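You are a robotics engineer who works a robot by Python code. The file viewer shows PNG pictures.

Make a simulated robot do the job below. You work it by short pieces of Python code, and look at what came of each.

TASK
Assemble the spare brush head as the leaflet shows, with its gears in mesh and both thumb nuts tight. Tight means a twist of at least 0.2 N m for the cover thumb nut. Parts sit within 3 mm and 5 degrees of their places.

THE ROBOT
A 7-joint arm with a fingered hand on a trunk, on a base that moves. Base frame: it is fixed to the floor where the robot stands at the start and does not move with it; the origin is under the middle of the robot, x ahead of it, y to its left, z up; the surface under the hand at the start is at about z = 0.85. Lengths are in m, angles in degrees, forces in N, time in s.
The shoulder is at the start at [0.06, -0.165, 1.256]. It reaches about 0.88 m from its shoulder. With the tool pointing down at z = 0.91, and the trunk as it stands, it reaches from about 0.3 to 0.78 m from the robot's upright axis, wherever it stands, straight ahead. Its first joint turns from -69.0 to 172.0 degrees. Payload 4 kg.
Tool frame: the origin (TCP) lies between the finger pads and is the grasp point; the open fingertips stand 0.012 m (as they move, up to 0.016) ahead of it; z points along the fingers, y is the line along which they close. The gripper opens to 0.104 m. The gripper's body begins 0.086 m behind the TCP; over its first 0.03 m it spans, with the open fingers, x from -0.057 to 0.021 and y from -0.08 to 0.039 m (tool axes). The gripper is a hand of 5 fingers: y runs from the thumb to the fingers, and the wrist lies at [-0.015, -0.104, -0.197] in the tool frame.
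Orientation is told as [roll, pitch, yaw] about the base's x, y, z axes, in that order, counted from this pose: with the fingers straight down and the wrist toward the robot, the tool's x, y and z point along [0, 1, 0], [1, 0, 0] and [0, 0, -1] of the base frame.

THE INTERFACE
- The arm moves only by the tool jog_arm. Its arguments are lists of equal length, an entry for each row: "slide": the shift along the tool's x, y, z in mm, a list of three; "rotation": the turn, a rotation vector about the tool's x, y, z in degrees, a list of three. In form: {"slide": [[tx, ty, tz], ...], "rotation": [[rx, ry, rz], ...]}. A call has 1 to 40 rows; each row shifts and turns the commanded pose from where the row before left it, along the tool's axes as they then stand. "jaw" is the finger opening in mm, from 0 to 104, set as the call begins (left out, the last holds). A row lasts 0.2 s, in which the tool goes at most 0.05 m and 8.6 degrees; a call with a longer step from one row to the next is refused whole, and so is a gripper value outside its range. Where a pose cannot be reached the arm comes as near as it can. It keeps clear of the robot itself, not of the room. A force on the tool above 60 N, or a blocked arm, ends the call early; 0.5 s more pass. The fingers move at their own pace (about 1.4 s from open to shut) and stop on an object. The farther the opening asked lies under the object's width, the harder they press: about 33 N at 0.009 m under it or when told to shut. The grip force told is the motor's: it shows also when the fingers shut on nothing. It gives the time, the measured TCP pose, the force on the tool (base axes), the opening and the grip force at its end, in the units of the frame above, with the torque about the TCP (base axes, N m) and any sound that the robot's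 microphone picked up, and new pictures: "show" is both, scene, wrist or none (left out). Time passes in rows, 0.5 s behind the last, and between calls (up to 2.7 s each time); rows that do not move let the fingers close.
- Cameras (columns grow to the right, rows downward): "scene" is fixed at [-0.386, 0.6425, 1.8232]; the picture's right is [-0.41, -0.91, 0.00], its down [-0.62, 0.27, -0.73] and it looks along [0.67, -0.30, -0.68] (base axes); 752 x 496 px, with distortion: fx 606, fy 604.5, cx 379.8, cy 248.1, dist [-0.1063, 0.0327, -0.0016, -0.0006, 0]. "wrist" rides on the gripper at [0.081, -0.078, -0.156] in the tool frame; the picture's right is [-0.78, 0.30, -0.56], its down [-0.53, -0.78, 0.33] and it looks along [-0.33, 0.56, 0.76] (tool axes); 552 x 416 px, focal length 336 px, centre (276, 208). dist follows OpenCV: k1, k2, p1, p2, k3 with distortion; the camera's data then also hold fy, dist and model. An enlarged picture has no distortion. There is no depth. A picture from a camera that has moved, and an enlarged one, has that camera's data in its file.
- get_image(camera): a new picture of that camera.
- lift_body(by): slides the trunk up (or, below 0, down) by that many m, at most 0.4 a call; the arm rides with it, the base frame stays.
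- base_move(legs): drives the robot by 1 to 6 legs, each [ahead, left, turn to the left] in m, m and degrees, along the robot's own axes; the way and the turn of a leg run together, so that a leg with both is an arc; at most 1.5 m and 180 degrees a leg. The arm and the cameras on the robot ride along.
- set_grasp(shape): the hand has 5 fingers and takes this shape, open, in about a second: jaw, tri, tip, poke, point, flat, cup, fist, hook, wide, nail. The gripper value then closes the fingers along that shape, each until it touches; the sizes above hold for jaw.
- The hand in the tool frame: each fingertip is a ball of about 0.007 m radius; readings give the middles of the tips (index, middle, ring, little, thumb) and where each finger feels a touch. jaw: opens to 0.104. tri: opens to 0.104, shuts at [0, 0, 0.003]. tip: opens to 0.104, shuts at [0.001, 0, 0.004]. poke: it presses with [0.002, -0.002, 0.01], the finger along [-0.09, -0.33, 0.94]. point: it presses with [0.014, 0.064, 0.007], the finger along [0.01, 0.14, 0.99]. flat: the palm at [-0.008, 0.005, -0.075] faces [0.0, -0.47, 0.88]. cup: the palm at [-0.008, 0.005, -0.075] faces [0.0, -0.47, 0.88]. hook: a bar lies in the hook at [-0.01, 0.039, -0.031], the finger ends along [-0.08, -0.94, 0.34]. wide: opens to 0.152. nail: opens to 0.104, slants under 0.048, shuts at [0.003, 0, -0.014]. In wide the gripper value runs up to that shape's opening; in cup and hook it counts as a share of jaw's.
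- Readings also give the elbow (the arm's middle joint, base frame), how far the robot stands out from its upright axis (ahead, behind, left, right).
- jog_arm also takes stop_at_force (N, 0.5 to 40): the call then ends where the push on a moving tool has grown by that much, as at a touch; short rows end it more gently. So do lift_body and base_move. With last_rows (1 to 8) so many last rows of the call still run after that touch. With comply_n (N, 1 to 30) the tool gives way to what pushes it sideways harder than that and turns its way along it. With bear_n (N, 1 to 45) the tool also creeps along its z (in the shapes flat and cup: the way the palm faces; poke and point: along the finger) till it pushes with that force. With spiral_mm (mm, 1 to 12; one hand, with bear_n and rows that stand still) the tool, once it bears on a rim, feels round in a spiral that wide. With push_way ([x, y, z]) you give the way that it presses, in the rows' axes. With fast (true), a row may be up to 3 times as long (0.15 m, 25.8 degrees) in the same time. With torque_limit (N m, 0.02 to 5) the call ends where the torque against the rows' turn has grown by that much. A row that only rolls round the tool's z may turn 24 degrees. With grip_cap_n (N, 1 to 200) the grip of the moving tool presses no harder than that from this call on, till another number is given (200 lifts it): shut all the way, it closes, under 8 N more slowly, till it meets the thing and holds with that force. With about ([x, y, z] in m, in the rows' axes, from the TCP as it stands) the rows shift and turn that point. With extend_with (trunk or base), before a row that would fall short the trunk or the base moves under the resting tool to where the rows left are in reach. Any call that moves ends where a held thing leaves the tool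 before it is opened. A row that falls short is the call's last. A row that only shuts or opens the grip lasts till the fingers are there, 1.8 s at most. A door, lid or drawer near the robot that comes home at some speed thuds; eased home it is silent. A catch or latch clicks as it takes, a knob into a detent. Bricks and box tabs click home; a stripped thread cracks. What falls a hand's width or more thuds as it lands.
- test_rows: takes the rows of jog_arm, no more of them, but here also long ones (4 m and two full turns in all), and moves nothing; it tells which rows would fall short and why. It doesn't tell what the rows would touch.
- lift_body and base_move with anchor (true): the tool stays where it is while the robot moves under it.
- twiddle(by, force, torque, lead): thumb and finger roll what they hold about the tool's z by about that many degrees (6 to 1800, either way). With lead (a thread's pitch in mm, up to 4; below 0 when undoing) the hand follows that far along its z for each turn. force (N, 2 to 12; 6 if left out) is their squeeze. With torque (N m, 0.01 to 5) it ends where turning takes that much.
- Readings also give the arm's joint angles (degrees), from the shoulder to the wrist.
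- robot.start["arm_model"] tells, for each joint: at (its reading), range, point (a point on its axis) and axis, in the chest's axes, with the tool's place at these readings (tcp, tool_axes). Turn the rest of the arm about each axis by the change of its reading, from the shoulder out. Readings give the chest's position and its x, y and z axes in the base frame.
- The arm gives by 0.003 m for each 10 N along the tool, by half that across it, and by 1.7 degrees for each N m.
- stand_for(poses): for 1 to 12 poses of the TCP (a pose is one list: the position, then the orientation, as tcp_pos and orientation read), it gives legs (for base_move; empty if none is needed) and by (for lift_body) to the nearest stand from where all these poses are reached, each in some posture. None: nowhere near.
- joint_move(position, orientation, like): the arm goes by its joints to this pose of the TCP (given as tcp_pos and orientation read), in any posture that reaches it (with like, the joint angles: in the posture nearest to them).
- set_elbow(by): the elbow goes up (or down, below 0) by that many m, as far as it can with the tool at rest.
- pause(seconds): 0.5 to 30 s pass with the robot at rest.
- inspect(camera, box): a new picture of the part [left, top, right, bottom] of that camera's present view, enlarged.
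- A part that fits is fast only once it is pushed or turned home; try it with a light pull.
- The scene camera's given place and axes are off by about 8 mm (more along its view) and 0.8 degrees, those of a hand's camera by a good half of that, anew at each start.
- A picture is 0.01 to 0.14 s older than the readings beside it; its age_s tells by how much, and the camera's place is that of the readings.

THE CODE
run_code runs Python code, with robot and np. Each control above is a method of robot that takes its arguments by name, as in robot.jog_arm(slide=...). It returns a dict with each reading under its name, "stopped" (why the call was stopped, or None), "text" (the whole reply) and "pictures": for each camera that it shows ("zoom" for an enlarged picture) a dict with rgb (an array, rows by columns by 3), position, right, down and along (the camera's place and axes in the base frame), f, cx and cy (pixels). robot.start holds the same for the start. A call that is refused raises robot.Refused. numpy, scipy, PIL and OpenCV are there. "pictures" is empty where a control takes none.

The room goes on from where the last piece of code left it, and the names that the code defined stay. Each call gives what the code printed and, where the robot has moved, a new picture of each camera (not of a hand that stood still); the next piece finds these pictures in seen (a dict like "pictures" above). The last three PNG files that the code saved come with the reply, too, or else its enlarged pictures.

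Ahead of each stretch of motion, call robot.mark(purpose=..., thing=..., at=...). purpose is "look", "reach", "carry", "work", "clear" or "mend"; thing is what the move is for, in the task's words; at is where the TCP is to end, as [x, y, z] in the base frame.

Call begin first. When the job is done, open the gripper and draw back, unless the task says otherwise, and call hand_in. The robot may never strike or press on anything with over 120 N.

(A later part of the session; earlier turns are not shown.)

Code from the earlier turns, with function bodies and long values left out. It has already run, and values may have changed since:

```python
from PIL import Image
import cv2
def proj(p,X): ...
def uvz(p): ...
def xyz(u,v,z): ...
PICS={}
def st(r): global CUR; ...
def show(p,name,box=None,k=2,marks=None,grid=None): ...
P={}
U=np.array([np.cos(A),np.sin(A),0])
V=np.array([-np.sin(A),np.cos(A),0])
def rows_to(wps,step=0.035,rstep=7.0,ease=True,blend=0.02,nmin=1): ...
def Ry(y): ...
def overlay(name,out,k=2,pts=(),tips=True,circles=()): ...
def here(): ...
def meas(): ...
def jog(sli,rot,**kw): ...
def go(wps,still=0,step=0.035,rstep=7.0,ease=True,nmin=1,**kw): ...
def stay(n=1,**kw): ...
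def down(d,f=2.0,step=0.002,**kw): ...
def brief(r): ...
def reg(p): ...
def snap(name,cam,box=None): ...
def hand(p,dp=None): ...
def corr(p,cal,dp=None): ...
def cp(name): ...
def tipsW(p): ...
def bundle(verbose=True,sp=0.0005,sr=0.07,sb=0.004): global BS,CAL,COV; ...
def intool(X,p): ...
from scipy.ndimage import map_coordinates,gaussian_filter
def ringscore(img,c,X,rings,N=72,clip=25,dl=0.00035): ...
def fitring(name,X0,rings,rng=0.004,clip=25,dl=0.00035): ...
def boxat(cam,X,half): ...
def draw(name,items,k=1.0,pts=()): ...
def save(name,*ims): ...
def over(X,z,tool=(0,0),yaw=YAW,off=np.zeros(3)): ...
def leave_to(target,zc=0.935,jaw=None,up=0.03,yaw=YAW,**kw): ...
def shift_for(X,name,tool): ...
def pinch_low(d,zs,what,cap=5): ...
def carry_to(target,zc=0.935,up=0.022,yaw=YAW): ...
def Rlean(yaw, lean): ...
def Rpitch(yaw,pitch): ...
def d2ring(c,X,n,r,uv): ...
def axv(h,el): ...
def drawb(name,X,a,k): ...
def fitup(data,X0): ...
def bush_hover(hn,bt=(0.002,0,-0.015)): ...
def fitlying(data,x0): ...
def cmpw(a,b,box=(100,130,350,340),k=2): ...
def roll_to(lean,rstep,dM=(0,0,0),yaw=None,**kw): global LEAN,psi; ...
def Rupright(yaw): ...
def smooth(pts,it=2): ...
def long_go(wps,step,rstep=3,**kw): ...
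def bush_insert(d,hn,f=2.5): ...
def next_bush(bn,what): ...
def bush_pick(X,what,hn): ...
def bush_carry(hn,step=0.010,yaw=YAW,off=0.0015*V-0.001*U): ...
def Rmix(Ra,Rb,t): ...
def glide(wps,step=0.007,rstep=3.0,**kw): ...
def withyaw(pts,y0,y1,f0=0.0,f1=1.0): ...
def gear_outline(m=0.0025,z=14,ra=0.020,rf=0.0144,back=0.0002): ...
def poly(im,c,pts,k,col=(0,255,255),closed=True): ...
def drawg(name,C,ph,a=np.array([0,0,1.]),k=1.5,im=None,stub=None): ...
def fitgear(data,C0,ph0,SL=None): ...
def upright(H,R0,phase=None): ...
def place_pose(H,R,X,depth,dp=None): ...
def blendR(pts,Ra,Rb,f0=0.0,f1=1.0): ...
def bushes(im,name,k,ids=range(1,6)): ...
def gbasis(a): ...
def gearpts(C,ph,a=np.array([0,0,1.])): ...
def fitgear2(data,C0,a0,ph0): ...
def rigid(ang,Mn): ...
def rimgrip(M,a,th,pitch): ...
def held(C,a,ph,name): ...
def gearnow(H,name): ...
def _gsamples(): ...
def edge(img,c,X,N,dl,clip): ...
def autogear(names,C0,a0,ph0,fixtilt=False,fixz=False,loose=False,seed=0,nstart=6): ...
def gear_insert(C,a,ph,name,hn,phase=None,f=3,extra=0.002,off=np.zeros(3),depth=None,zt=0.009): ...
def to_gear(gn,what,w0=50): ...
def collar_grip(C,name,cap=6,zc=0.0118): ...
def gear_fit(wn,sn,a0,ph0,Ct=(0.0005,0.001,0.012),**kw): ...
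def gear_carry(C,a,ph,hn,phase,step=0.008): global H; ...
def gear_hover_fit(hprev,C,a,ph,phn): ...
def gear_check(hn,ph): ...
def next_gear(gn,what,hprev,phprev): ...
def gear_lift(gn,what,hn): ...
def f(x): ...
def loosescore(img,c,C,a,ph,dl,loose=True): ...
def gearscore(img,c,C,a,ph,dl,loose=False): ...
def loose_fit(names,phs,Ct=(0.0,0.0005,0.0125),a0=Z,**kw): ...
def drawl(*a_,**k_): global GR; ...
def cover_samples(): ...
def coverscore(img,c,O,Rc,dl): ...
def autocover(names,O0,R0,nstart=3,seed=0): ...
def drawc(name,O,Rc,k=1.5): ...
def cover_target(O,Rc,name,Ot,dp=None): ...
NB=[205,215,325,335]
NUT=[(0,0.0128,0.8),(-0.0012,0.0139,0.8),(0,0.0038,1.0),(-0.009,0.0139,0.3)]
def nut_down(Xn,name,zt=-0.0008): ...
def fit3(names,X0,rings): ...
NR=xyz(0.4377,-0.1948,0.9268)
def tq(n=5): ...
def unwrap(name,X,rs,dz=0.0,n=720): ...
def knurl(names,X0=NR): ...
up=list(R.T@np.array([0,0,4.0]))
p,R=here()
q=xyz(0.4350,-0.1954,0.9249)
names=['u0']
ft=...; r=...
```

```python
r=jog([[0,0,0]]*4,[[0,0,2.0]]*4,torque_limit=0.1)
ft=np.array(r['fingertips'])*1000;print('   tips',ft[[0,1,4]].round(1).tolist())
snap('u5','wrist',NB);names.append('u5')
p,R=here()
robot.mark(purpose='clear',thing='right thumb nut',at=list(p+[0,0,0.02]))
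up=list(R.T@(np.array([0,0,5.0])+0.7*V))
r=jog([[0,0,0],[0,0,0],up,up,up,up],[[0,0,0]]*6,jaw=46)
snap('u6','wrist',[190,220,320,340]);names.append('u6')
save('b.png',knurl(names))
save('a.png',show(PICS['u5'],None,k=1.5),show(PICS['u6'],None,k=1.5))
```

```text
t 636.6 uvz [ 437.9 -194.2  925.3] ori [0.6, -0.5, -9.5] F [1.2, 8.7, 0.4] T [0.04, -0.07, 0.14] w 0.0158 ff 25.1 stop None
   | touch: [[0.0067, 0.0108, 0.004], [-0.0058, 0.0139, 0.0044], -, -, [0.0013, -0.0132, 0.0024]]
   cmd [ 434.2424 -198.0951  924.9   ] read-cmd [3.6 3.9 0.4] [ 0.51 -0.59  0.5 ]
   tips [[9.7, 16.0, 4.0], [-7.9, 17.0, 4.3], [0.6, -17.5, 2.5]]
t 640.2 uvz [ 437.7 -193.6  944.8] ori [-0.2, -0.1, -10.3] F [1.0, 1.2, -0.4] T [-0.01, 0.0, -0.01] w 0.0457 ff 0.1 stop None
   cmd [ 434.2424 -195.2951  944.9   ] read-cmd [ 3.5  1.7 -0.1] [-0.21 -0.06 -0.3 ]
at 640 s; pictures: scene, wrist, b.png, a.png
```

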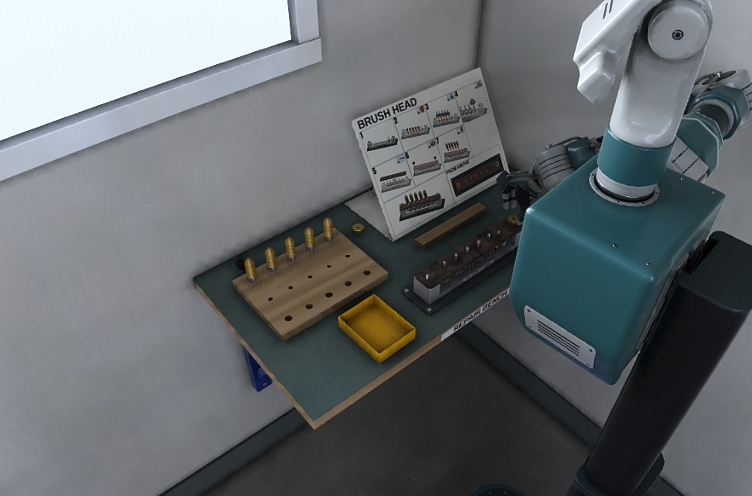

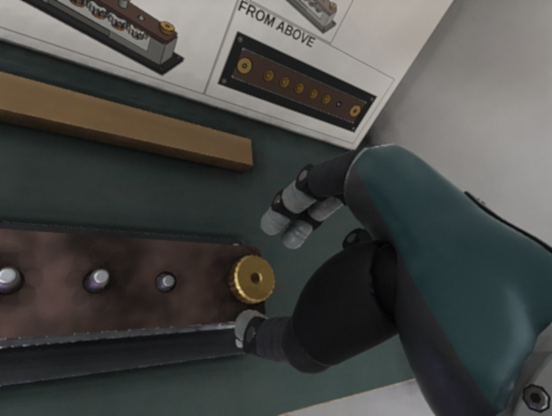

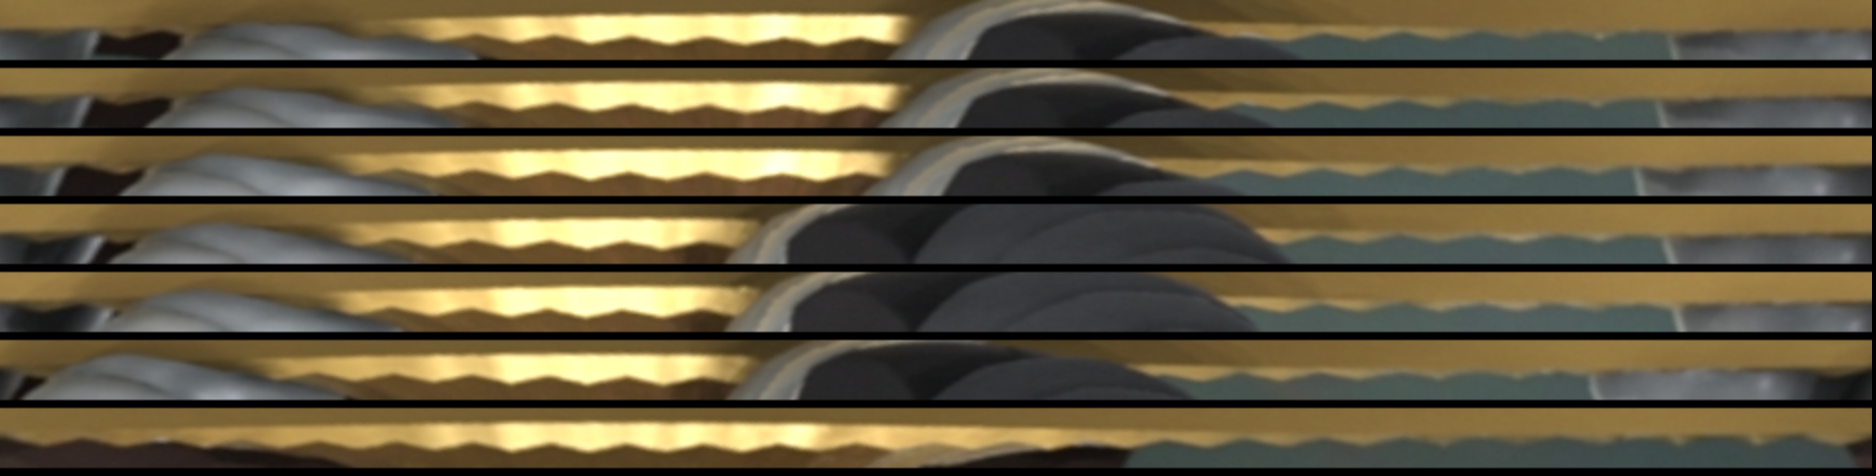

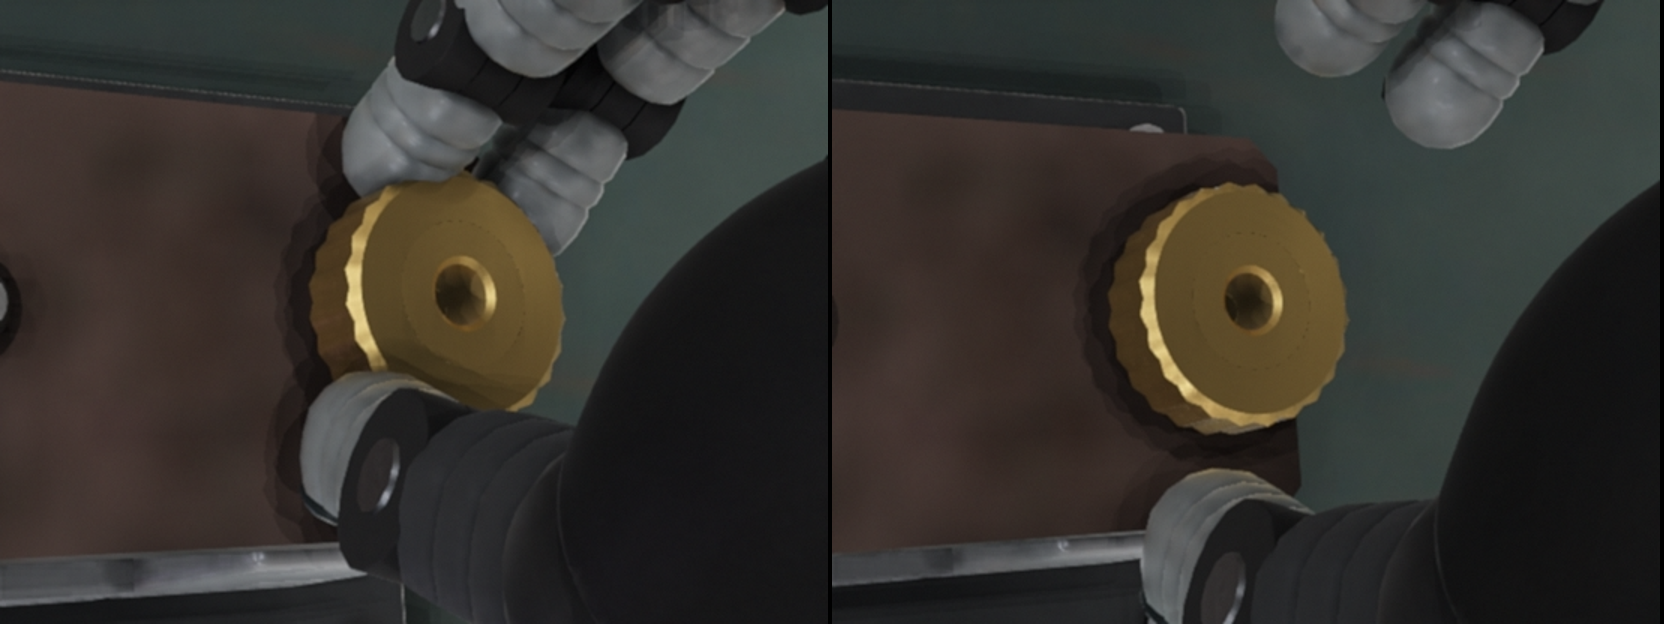

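```python
snap('u6s','scene',boxat('scene',P['sR'],24))
def enh(a,g=3.0):
    return np.clip(a.astype(float)*g,0,255).astype(np.uint8)
save('a.png',*[cv2.resize(enh(PICS[n]['rgb'][190:270,345:440],2.5),None,fx=5,fy=5,interpolation=cv2.INTER_CUBIC) for n in ('n4s','t2s','t6s','u6s')])
def topview(name,X,half=0.005,n=400,dz=0):
    c=cp(name);img=PICS[name]['rgb'].astype(np.float32)
    g=np.linspace(-half,half,n);src=np.float32([proj(c,X+[0,0,dz]+a*U+b*V) for a,b in ((half,half),(half,-half),(-half,-half),(-half,half))])
    M=cv2.getPerspectiveTransform(src,np.float32([[0,0],[n,0],[n,n],[0,n]]))
    return cv2.warpPerspective(img,M,(n,n),flags=cv2.INTER_CUBIC)
row=[]
for n in ('n4','t2','t3','t4','t6','u0','u4','u5','u6'):
    X,s=fitring(n,NR,NUT,0.003);row.append(enh(topview(n,X,n=370),2.5))
Image.fromarray(np.vstack([np.hstack(row[:5]),np.hstack(row[5:]+[row[0]*0])])).save('b.png')
```

```text
at 640 s; pictures: a.png, b.png
```

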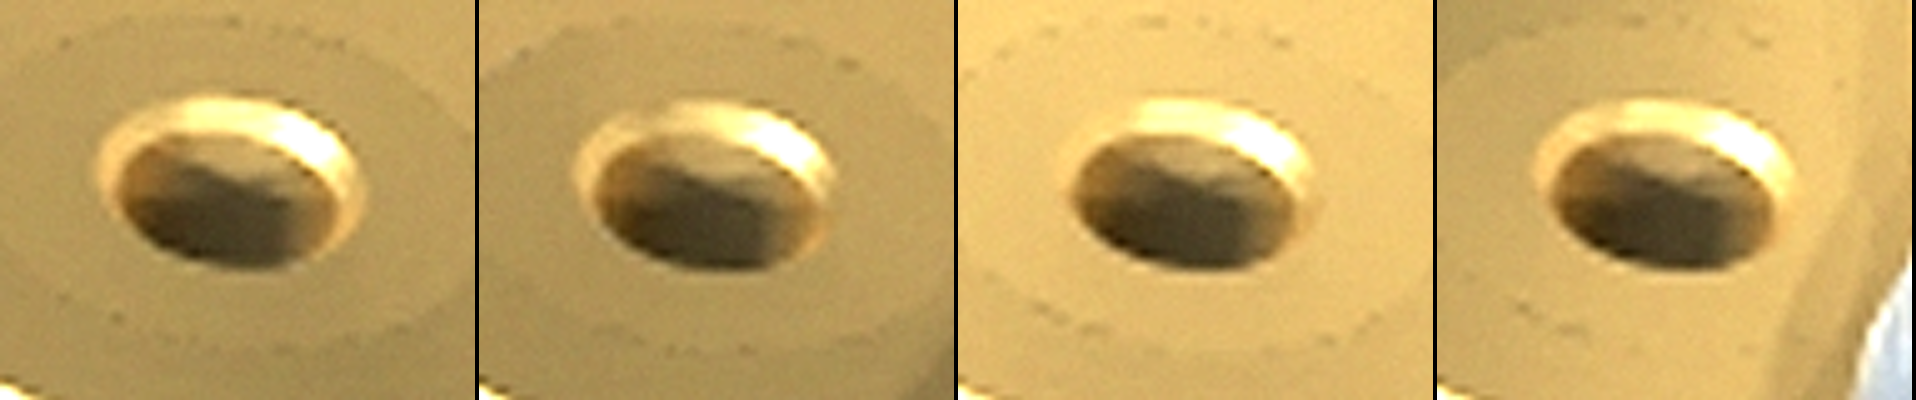

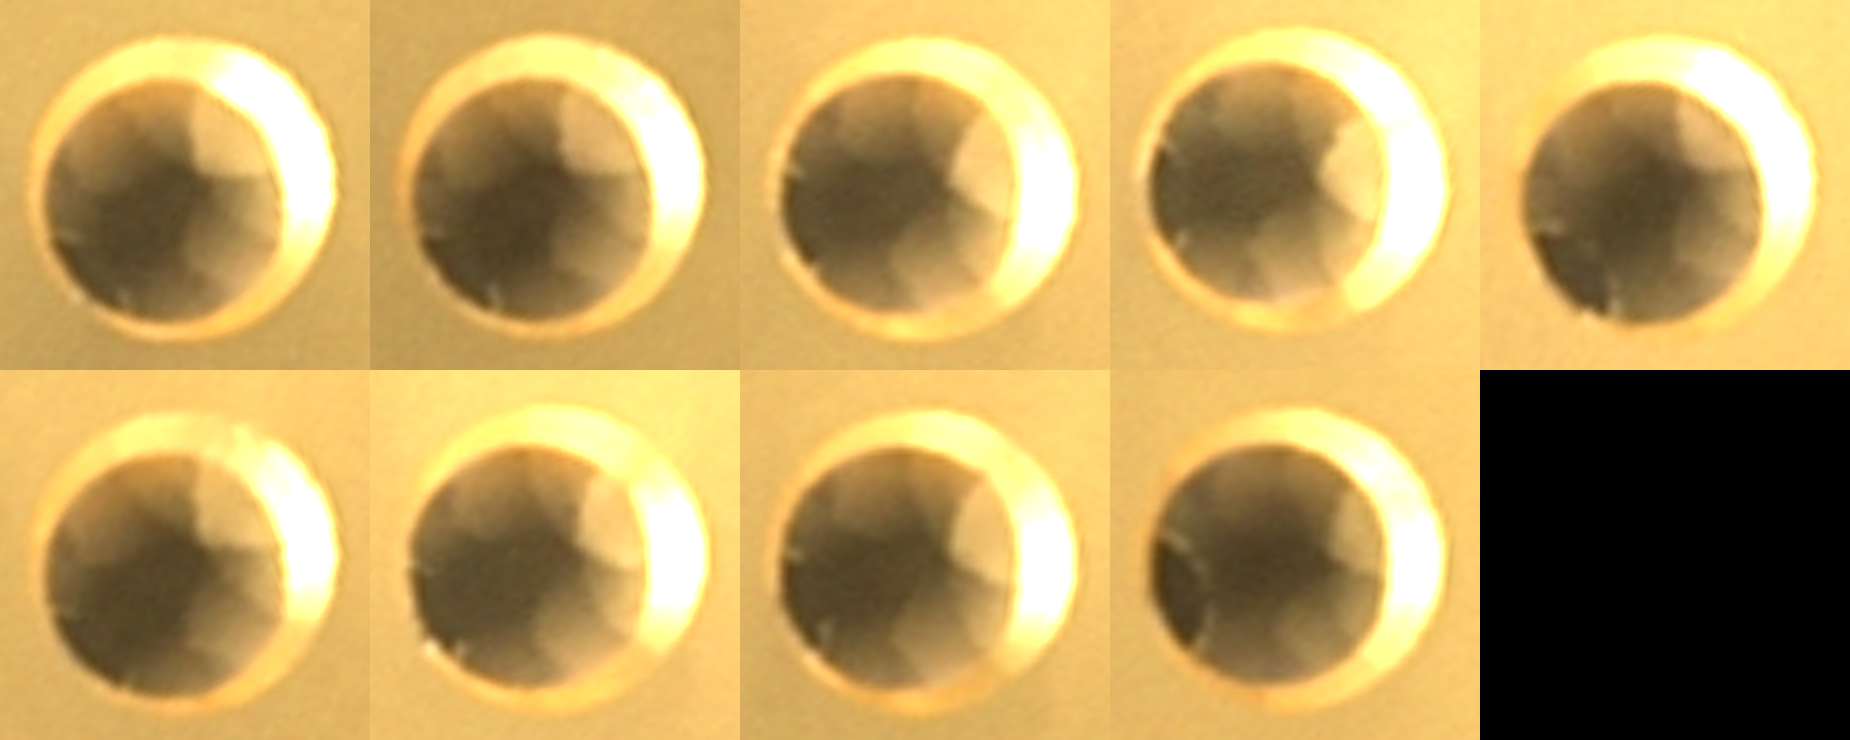

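```python
save('a.png',*[cv2.resize(enh(PICS[n]['rgb'][200:345,280:420],1.6),None,fx=3.3,fy=3.3,interpolation=cv2.INTER_CUBIC) for n in ('n4s','t2s','t6s','u6s')])
from scipy.signal import correlate
def knphase(n,X0=NR):
    X,s=fitring(n,X0,NUT,0.002)
    u_=unwrap(n,X0,np.linspace(0.0125,0.0145,10),-0.0012,720).mean((0,2))
    th=np.arange(720)*0.5;m=(th>95)&(th<170)
    y=u_-gaussian_filter(u_,15,mode='wrap');w=np.hanning(m.sum())
    return np.degrees(np.angle((y[m]*w*np.exp(-24j*np.radians(th[m]))).sum()))/-24
print([(n,round(knphase(n),2)) for n in ('n4s','n5s','t2s','t3s','t4s','t5s','t6s','u6s')])
import inspect as _i
```

```text
[('n4s', np.float64(-1.2)), ('n5s', np.float64(3.2)), ('t2s', np.float64(0.59)), ('t3s', np.float64(0.8)), ('t4s', np.float64(-0.24)), ('t5s', np.float64(6.71)), ('t6s', np.float64(7.12)), ('u6s', np.float64(6.82))]
at 640 s; pictures: a.png
```

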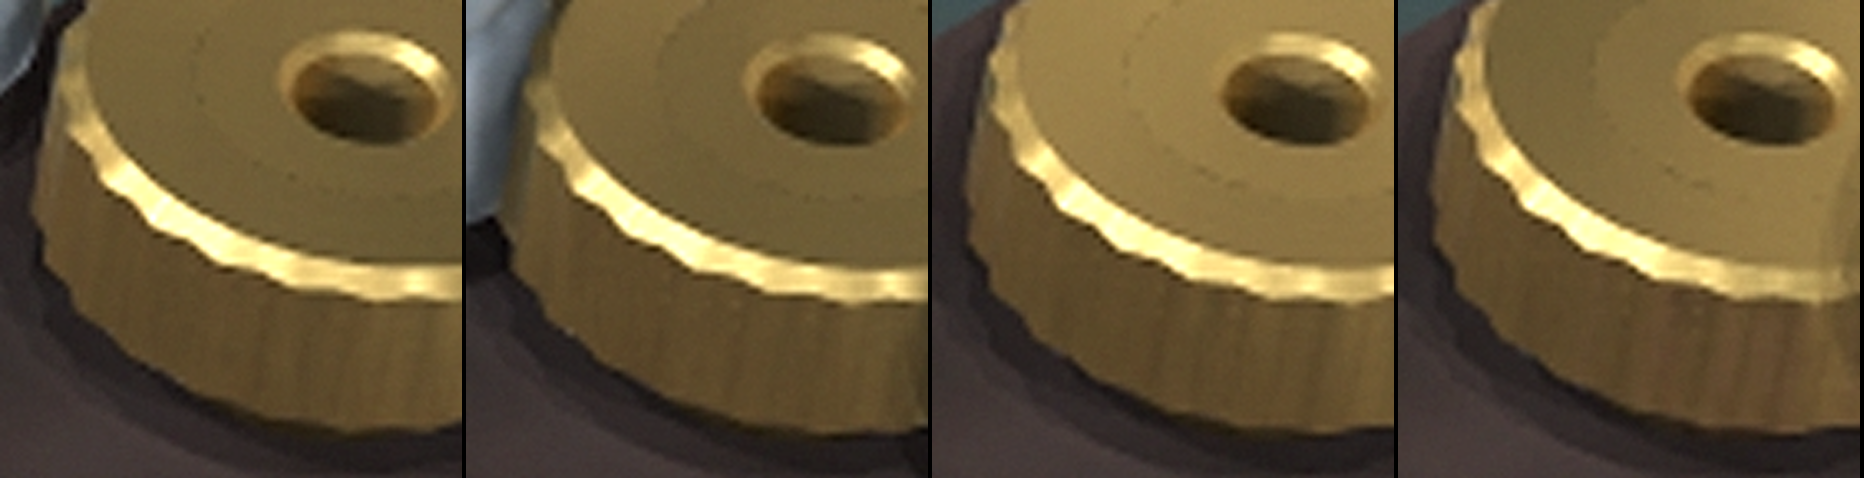

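```python
NL=xyz(0.7035,0.0568,0.8637)
RL=Rlean(16.7,18)
p,R=here()
hov=NL-RL[:,2]*0.028-0.002*U
print(uvz(hov)*1000)
pts=smooth([p,xyz(0.455,-0.13,0.965),xyz(0.54,0.075,0.965),xyz(0.67,0.075,0.925),hov])
wps=blendR(pts,R,RL,0.0,0.62)
s,ro=rows_to(wps,step=0.022,rstep=5)
print(len(s),robot.test_rows(slide=s,rotation=ro)['text'])
# clearance of the hand's box to the leaflet along the way
def leafgap(q,Q):
    g=np.array([[x,y,z] for x in np.linspace(-0.058,0.024,6) for y in np.linspace(-0.08,0.065,12) for z in np.linspace(-0.13,-0.07,5)]+[[x,y,z] for x in (-0.01,0.01) for y in (-0.035,0.035) for z in (-0.06,-0.03,0.012)])
    w=uvz((q+g@Q.T).T).T*1000 if False else np.array([uvz(q+Q@a) for a in g])*1000
    du=np.abs(w[:,0]-(619+0.6*(w[:,2]-853)))*0.857;dv=np.maximum(w[:,1]-16,0)
    return np.hypot(du,dv).min()
print([round(leafgap(a,b)) for a,b in wps],leafgap(NL,RL))
```

```text
[701.5     65.4525 890.3296]
23 every row is in reach
fingertips at the last pose, as now bent (base frame): [[0.684, 0.279, 0.885], [0.688, 0.263, 0.89], [0.652, 0.256, 0.952], [0.652, 0.247, 0.961], [0.627, 0.255, 0.888]]
[164, 158, 148, 133, 115, 97, 78, 62, 40, 25, 24, 22, 16] 7.270512966200016
at 640 s; pictures: scene, wrist
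```

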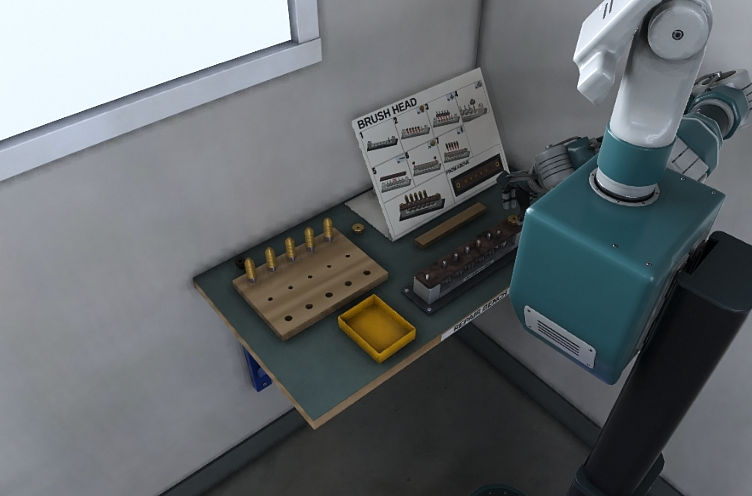

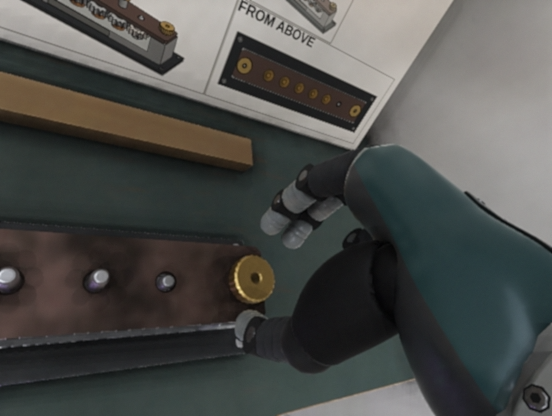

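```python
RL=Rlean(16.7,20)
hov=NL-RL[:,2]*0.028-0.002*U
pts=smooth([p,xyz(0.455,-0.13,0.965),xyz(0.54,0.075,0.965),xyz(0.67,0.075,0.925),hov])
wps=blendR(pts,R,RL,0.0,0.62)
robot.mark(purpose='reach',thing='left thumb nut',at=list(NL))
r=st(robot.set_grasp(shape='tip'))
r=go(wps,step=0.022,rstep=5,jaw=38)
print(r['joint angles'],uvz(r['elbow'])*1000)
snap('l0','wrist',[190,220,320,340]);snap('l0s','scene',boxat('scene',NL+[0,0,0.05],60))
X,s=fitring('l0',NL,NUT,0.004);print(uvz(X)*1000,s,intool(X,PICS['l0'])*1000)
save('a.png',draw('l0',[(X,NUT)],k=1.5),show(PICS['l0s'],None,k=1.2))
```

```text
t 646.8 uvz [704.2  66.8 889.6] ori [-20.4, -0.2, 16.5] F [-0.4, -0.5, 0.0] T [-0.03, 0.0, -0.02] w 0.0374 ff 0.1 stop None
   cmd [701.5     66.3766 890.0114] read-cmd [ 2.7  0.4 -0.4] [-0.33 -0.31 -0.2 ]
[53.8, 20.0, -69.9, 62.3, 15.1, -68.5, 49.8] [ 360.4001  -88.393  1152.9   ]
[702.5394  55.9818 863.7   ] 56.76251983642578 [-0.5758 -1.4766 27.2587]
at 647 s; pictures: scene, wrist, a.png
```

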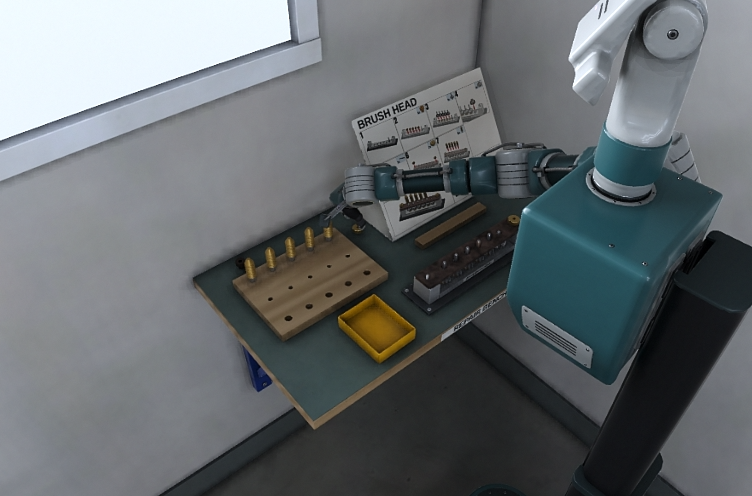

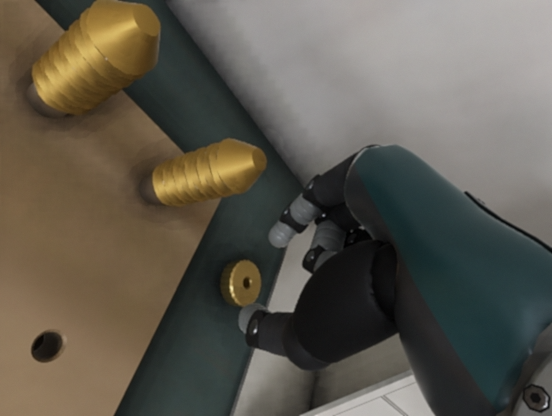

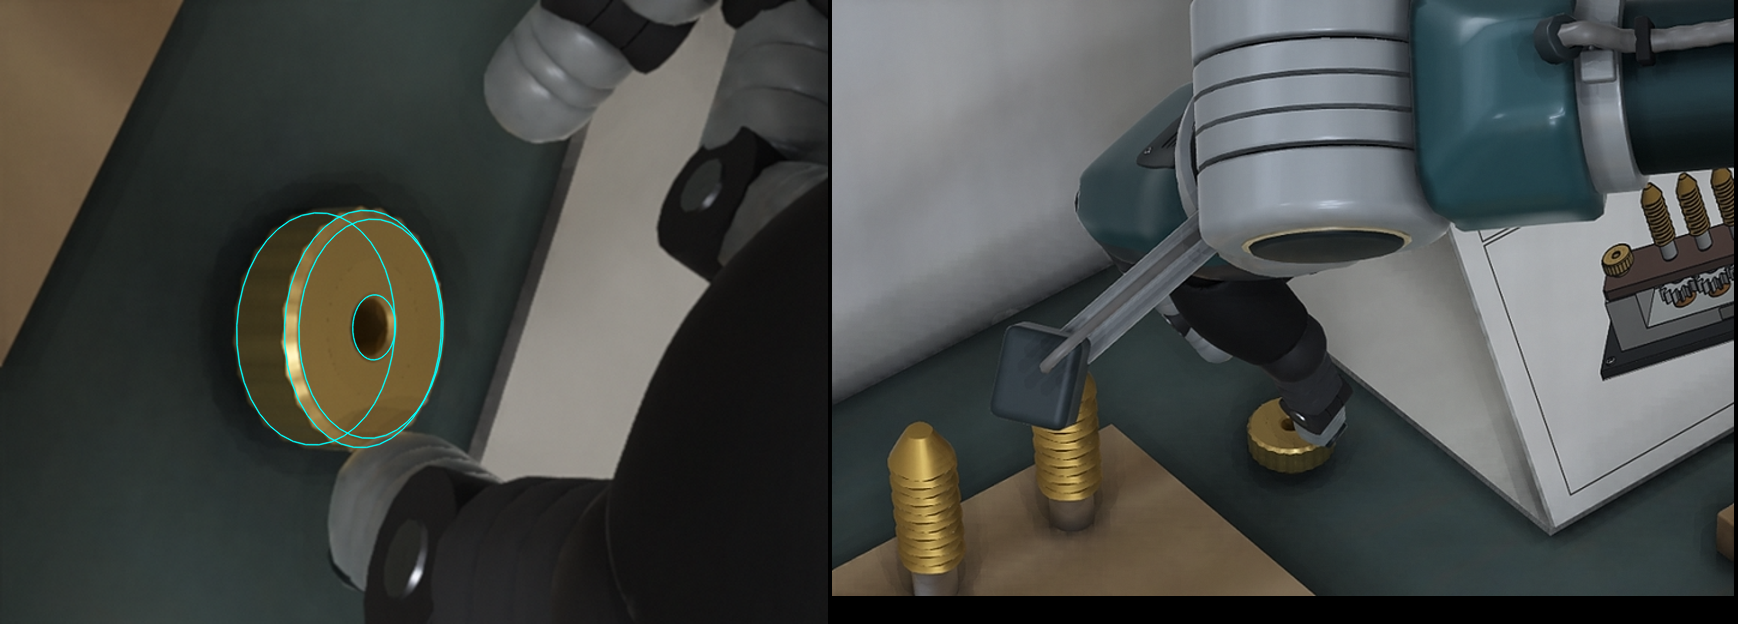

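```python
p,R=here();T_,R_=hand(PICS['l0'])
Xn=X.copy()
q=p+(Xn-[0,0,0.0048]-(T_+R_@np.array([0.0003,-0.0005,0.0035])));print('move',uvz(q-p)*1000)
assert abs((q-p)@U)<0.005 and -0.016<(q-p)@V<-0.005 and -0.035<(q-p)[2]<-0.02
go([(q+[0,0,0.014]+0.003*V,R),(q+[0,0,0.004],R)],step=0.008)
r=down(0.005,2.0,0.0017)
snap('l1','wrist',NB);X,s=fitring('l1',Xn,NUT,0.003);print('in tool',intool(X-[0,0,0.0045],PICS['l1'])*1000,s,r['fingertips'])
snap('l1s','scene',boxat('scene',NL,24))
overlay('l1s','b.png',k=1.2,circles=[(NL,0.014)])
save('a.png',draw('l1',[(X,NUT)],k=1.5))
print([ (uvz(t)*1000).round(1) for t in tipsW(PICS['l1'])])
```

```text
move [ -0.9204  -9.1014 -26.7662]
t 648.2 uvz [704.3  56.  867.2] ori [-20.4, -0.1, 16.5] F [-0.1, -0.4, -0.4] T [-0.03, 0.02, -0.02] w 0.0374 ff 0.1 stop None
   cmd [700.5796  57.2752 867.2452] read-cmd [ 3.7 -1.3 -0. ] [-0.35 -0.21 -0.2 ]
t 649.7 uvz [703.6  55.  863.2] ori [-20.4, -0.2, 16.5] F [-0.3, -0.6, 0.5] T [0.01, 0.0, 0.02] w 0.0373 ff 0.0 stop stopped in row 3: the force on the tool changed by as much as was asked; the commanded pose now lies on the row's line, as far along as the tool got
   | touch: [[0.003, 0.0284, 0.0131], -, -, -, -]
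   cmd [700.5796  57.2752 863.1618] read-cmd [ 3.  -2.2  0. ] [-0.33 -0.31 -0.2 ]
in tool [0.8532 0.2897 3.3773] 55.09606170654297 [[-0.0002, 0.0262, 0.0039], [-0.0092, -0.004, -0.047], [-0.0248, -0.0065, -0.0559], [-0.036, -0.0083, -0.0621], [-0.0003, -0.0272, 0.003]]
[array([729.3,  53.8, 859.1]), array([699. ,  63.2, 909.9]), array([696.5,  51.7, 923.7]), array([694.6,  43.3, 933.4]), array([675.9,  54.1, 859.9])]
at 650 s; pictures: scene, wrist, b.png, a.png
```

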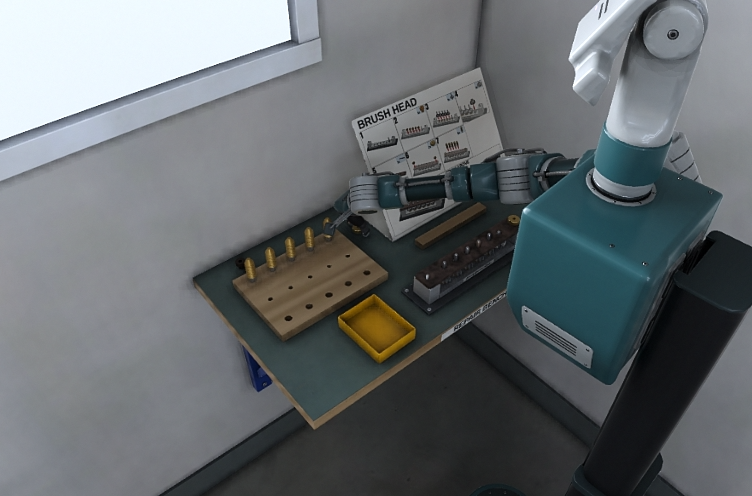

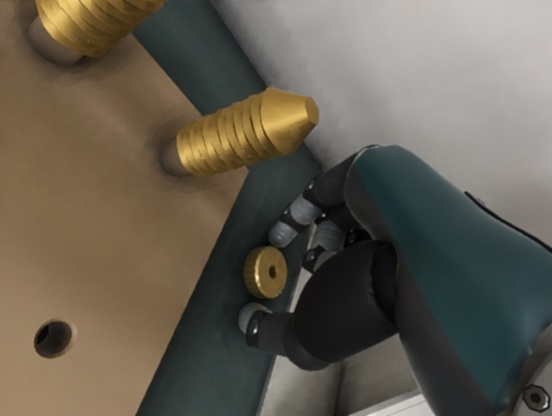

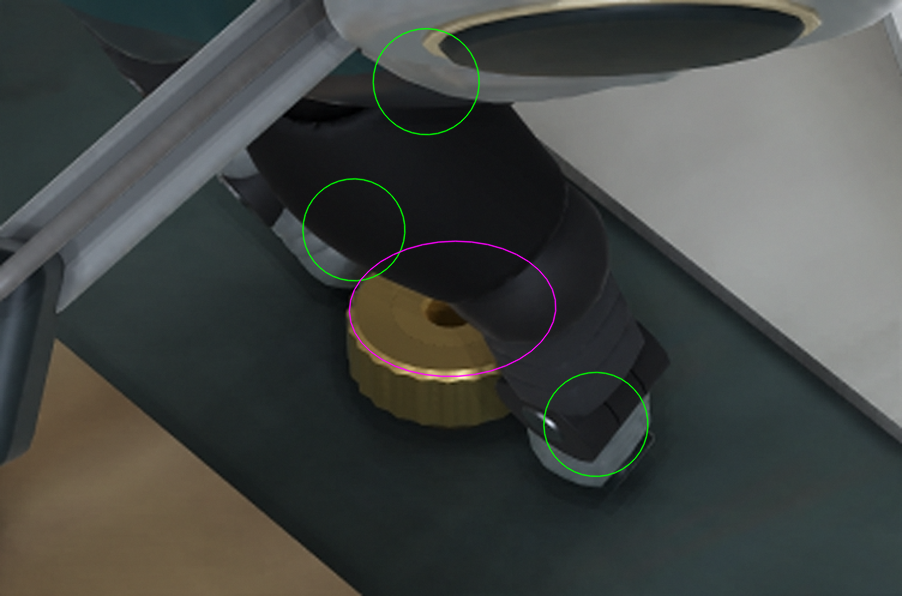

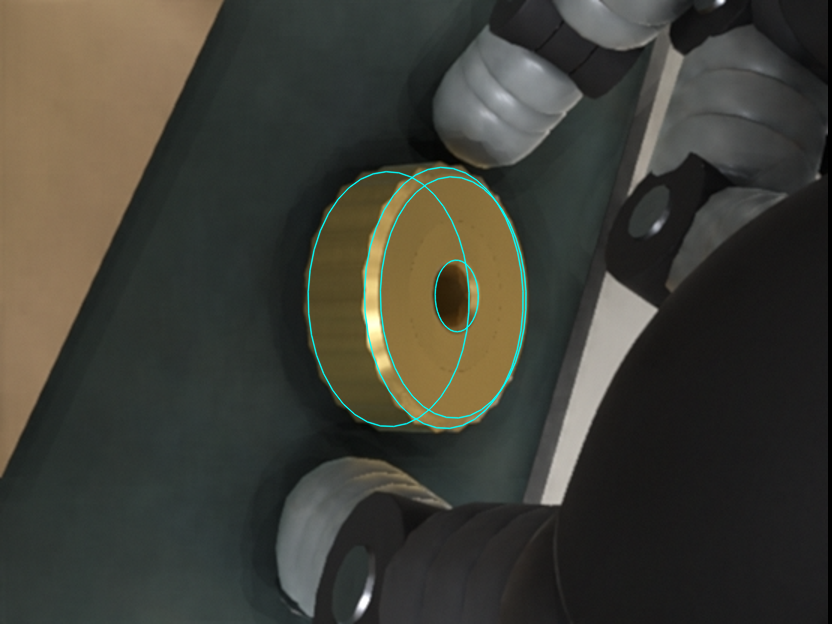

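```python
p,R=here()
r=jog([list(R.T@(0.6*U+0.3*V+np.array([0,0,0.4])))]+[[0,0,0]]*5,[[0,0,0]]*6,jaw=0,grip_cap_n=5)
print(r['fingertips'])
snap('l2','wrist',NB)
ok=r['gripper_width']>0.019 and r['touch'][0] is not None and r['touch'][4] is not None
if ok:
    robot.mark(purpose='carry',thing='left thumb nut',at=list(xyz(0.4376,0.0791,0.93)))
    p,R=here();r=go([(p+[0,0,0.024]+0.007*V,R)],step=0.0045)
    snap('l3','wrist',NB)
    save('a.png',show(PICS['l2'],None,k=1.5),show(PICS['l3'],None,k=1.5))
else: save('a.png',show(PICS['l2'],None,k=1.5))
```

```text
t 652.3 uvz [705.6  58.3 863.1] ori [-20.4, -0.1, 16.5] F [-0.2, 0.0, 0.3] T [-0.01, 0.02, -0.02] w 0.023 ff 5.3 stop None
   | mean force: [-0.01, -0.11, 0.04]
   | touch: [[0.0018, 0.0119, 0.0044], -, -, -, [0.003, -0.015, 0.0026]]
   cmd [701.1796  57.5752 863.5618] read-cmd [ 4.4  0.7 -0.5] [-0.35 -0.21 -0.2 ]
[[0.0006, 0.0166, 0.0038], [-0.0093, -0.0024, -0.0573], [-0.0255, -0.0057, -0.0638], [-0.0367, -0.0061, -0.0688], [-0.0001, -0.0209, 0.0028]]
t 654.2 uvz [704.5  62.9 886.5] ori [-20.4, -0.2, 16.5] F [0.0, 0.6, -0.3] T [-0.01, -0.01, -0.01] w 0.023 ff 5.2 stop None
   | touch: [[0.0008, 0.0126, 0.0042], -, -, -, [0.0022, -0.015, 0.0027]]
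   cmd [701.1796  64.5752 887.5618] read-cmd [ 3.3 -1.7 -1.1] [-0.33 -0.31 -0.2 ]
at 654 s; pictures: scene, wrist, a.png
```

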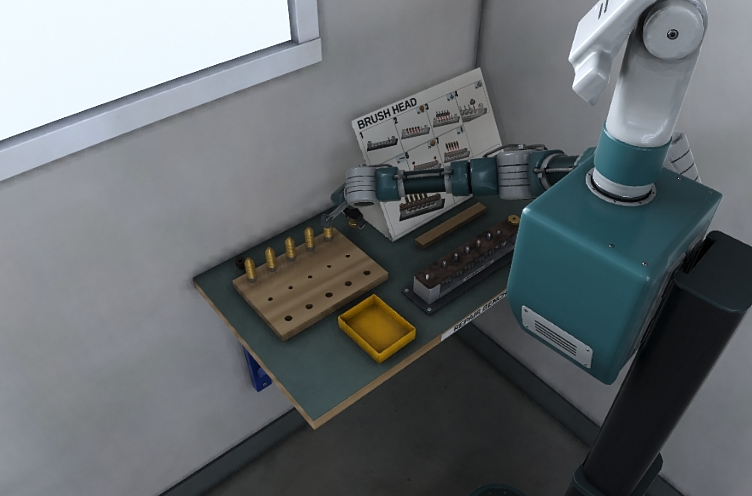

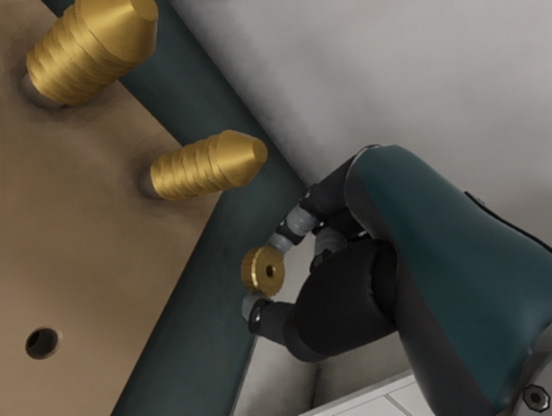

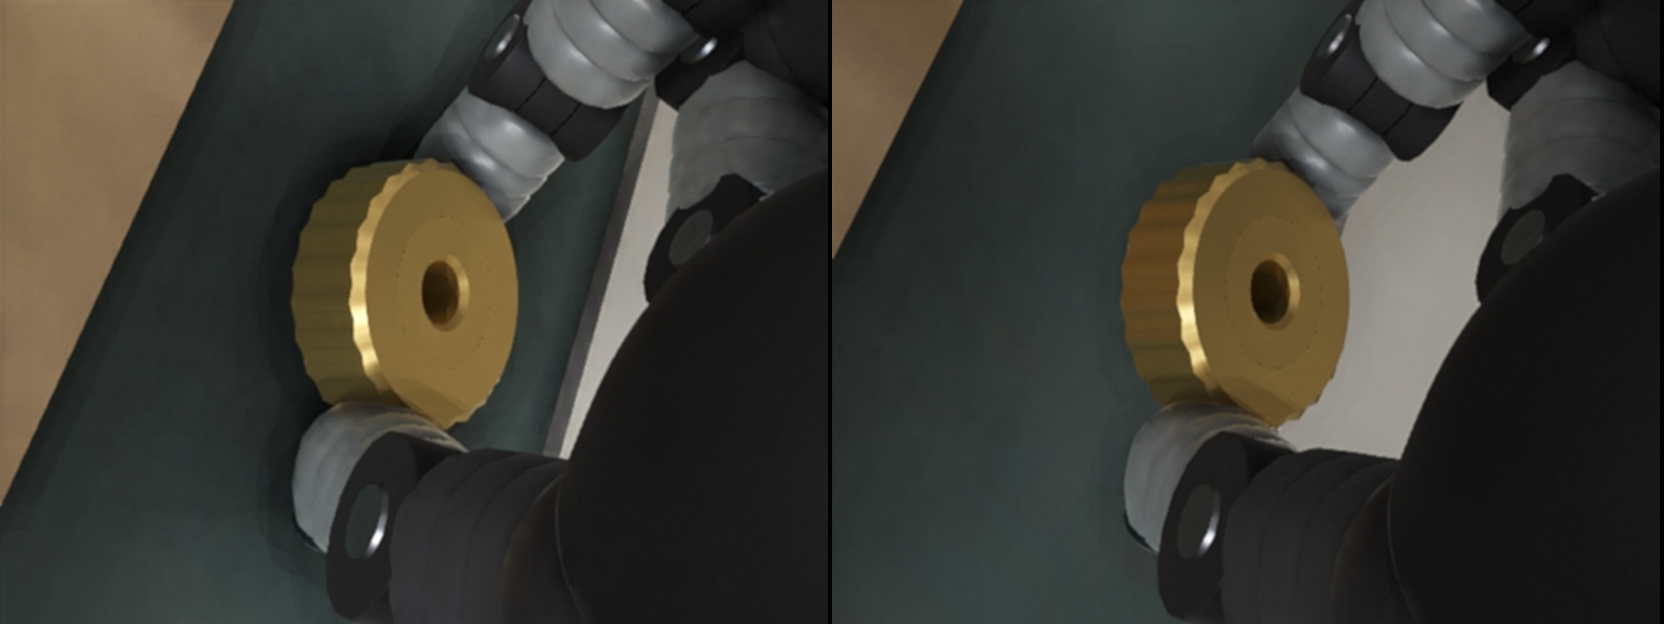

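```python
X,s=fitring('l2',NL+0.003*V,NUT,0.004);NT2=intool(X,PICS['l2']);print('nut top in tool',NT2*1000,uvz(X)*1000)
p,R=here()
sL=xyz(0.4376,0.0791,0.9203)
T_,R_=hand(PICS['l3']);dp=T_-p;print('dp',uvz(dp)*1000)
q=np.r_[sL[:2],0.9405]-R_@NT2-xyz(0.0025,-0.0005,0.0);print(uvz(q)*1000)
pts=smooth([p,xyz(0.67,0.072,0.915),xyz(0.50,uvz(q)[1],0.950),q])
wps=[(a,R) for a in pts]
s,ro=rows_to(wps,step=0.0085,rstep=3);print(len(s),robot.test_rows(slide=s,rotation=ro)['text'].split('\n')[0])
r=glide(wps,step=0.0085)
print(r['joint angles'],uvz(r['elbow'])*1000)
snap('l4','wrist',NB);snap('l4s','scene',boxat('scene',sL+[0,0,0.008],24));snap('l4w','wrist')
T_,R_=hand(PICS['l4']);Xh=T_+R_@NT2
X,s=fitring('l4',Xh,NUT,0.003);print('nut',uvz(Xh)*1000,uvz(X)*1000,s)
X2,s=fitring('l4s',Xh,NUT,0.003);print('nut scene',uvz(X2)*1000,s)
items=[(sL,[(0,0.0025),(-0.008,0.003)]),(P['h1']+[0,0,0.056],[(0,0.003)])]
save('a.png',draw('l4',items+[(X,NUT)],k=1.5),draw('l4s',items+[(X2,NUT)],k=1.2))
```

```text
nut top in tool [ 1.2918 -0.6288 -2.1251] [704.219   59.5821 863.7   ]
dp [ 3.6131 -1.6273 -1.0648]
[435.7281  77.6476 938.9592]
35 every row is in reach
t 661.6 uvz [437.9  78.1 938.2] ori [-20.4, -0.2, 16.5] F [-0.5, 0.2, -1.4] T [0.01, 0.02, -0.02] w 0.0212 ff 5.0 stop None
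   | touch: [[0.0005, 0.011, 0.0035], -, -, -, [0.0034, -0.014, 0.0021]]
   cmd [435.7281  77.6476 938.9592] read-cmd [ 2.2  0.4 -0.8] [-0.33 -0.31 -0.2 ]
[37.3, 36.6, -74.8, 122.5, 4.1, -105.9, 68.4] [ 279.0124 -180.803  1113.7   ]
nut [437.2755  80.2077 939.4835] [436.4315  82.8777 939.4835] 47.3286018371582
nut scene [437.5967  83.4105 939.4835] 36.9494514465332
at 662 s; pictures: scene, wrist, a.png
```

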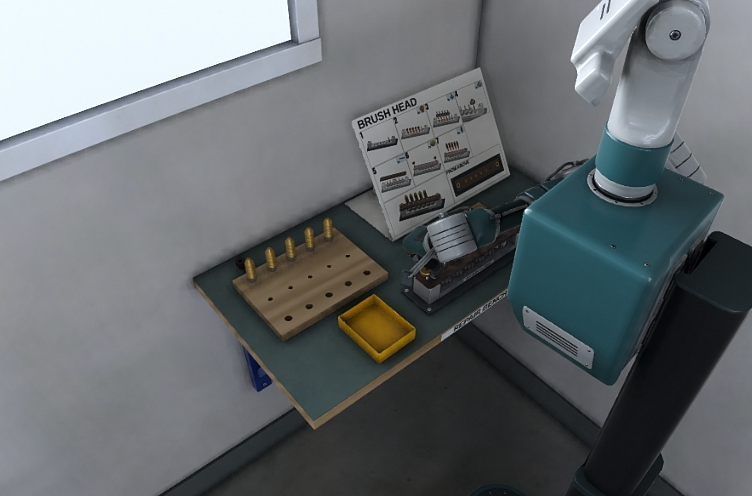

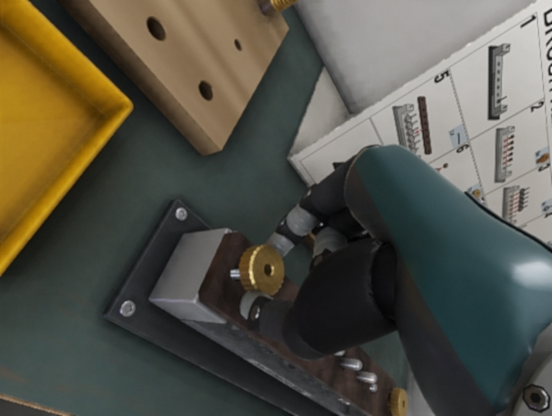

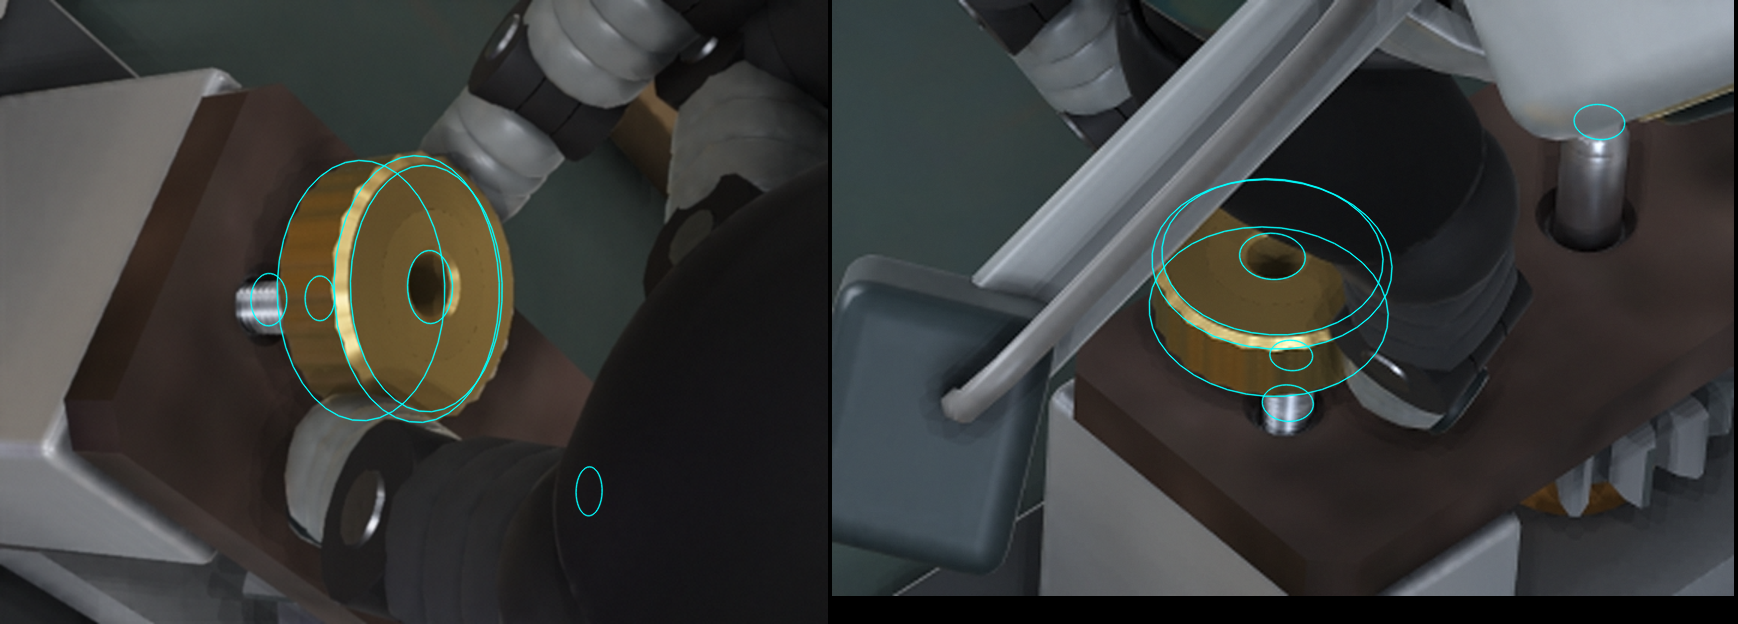

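```python
snap('l4r','wrist',[340,340,440,415])
save('b.png',show(PICS['l4r'],None,k=1.5),show(PICS['l4'],None,k=1.5))
```

```text
at 662 s; pictures: b.png
```

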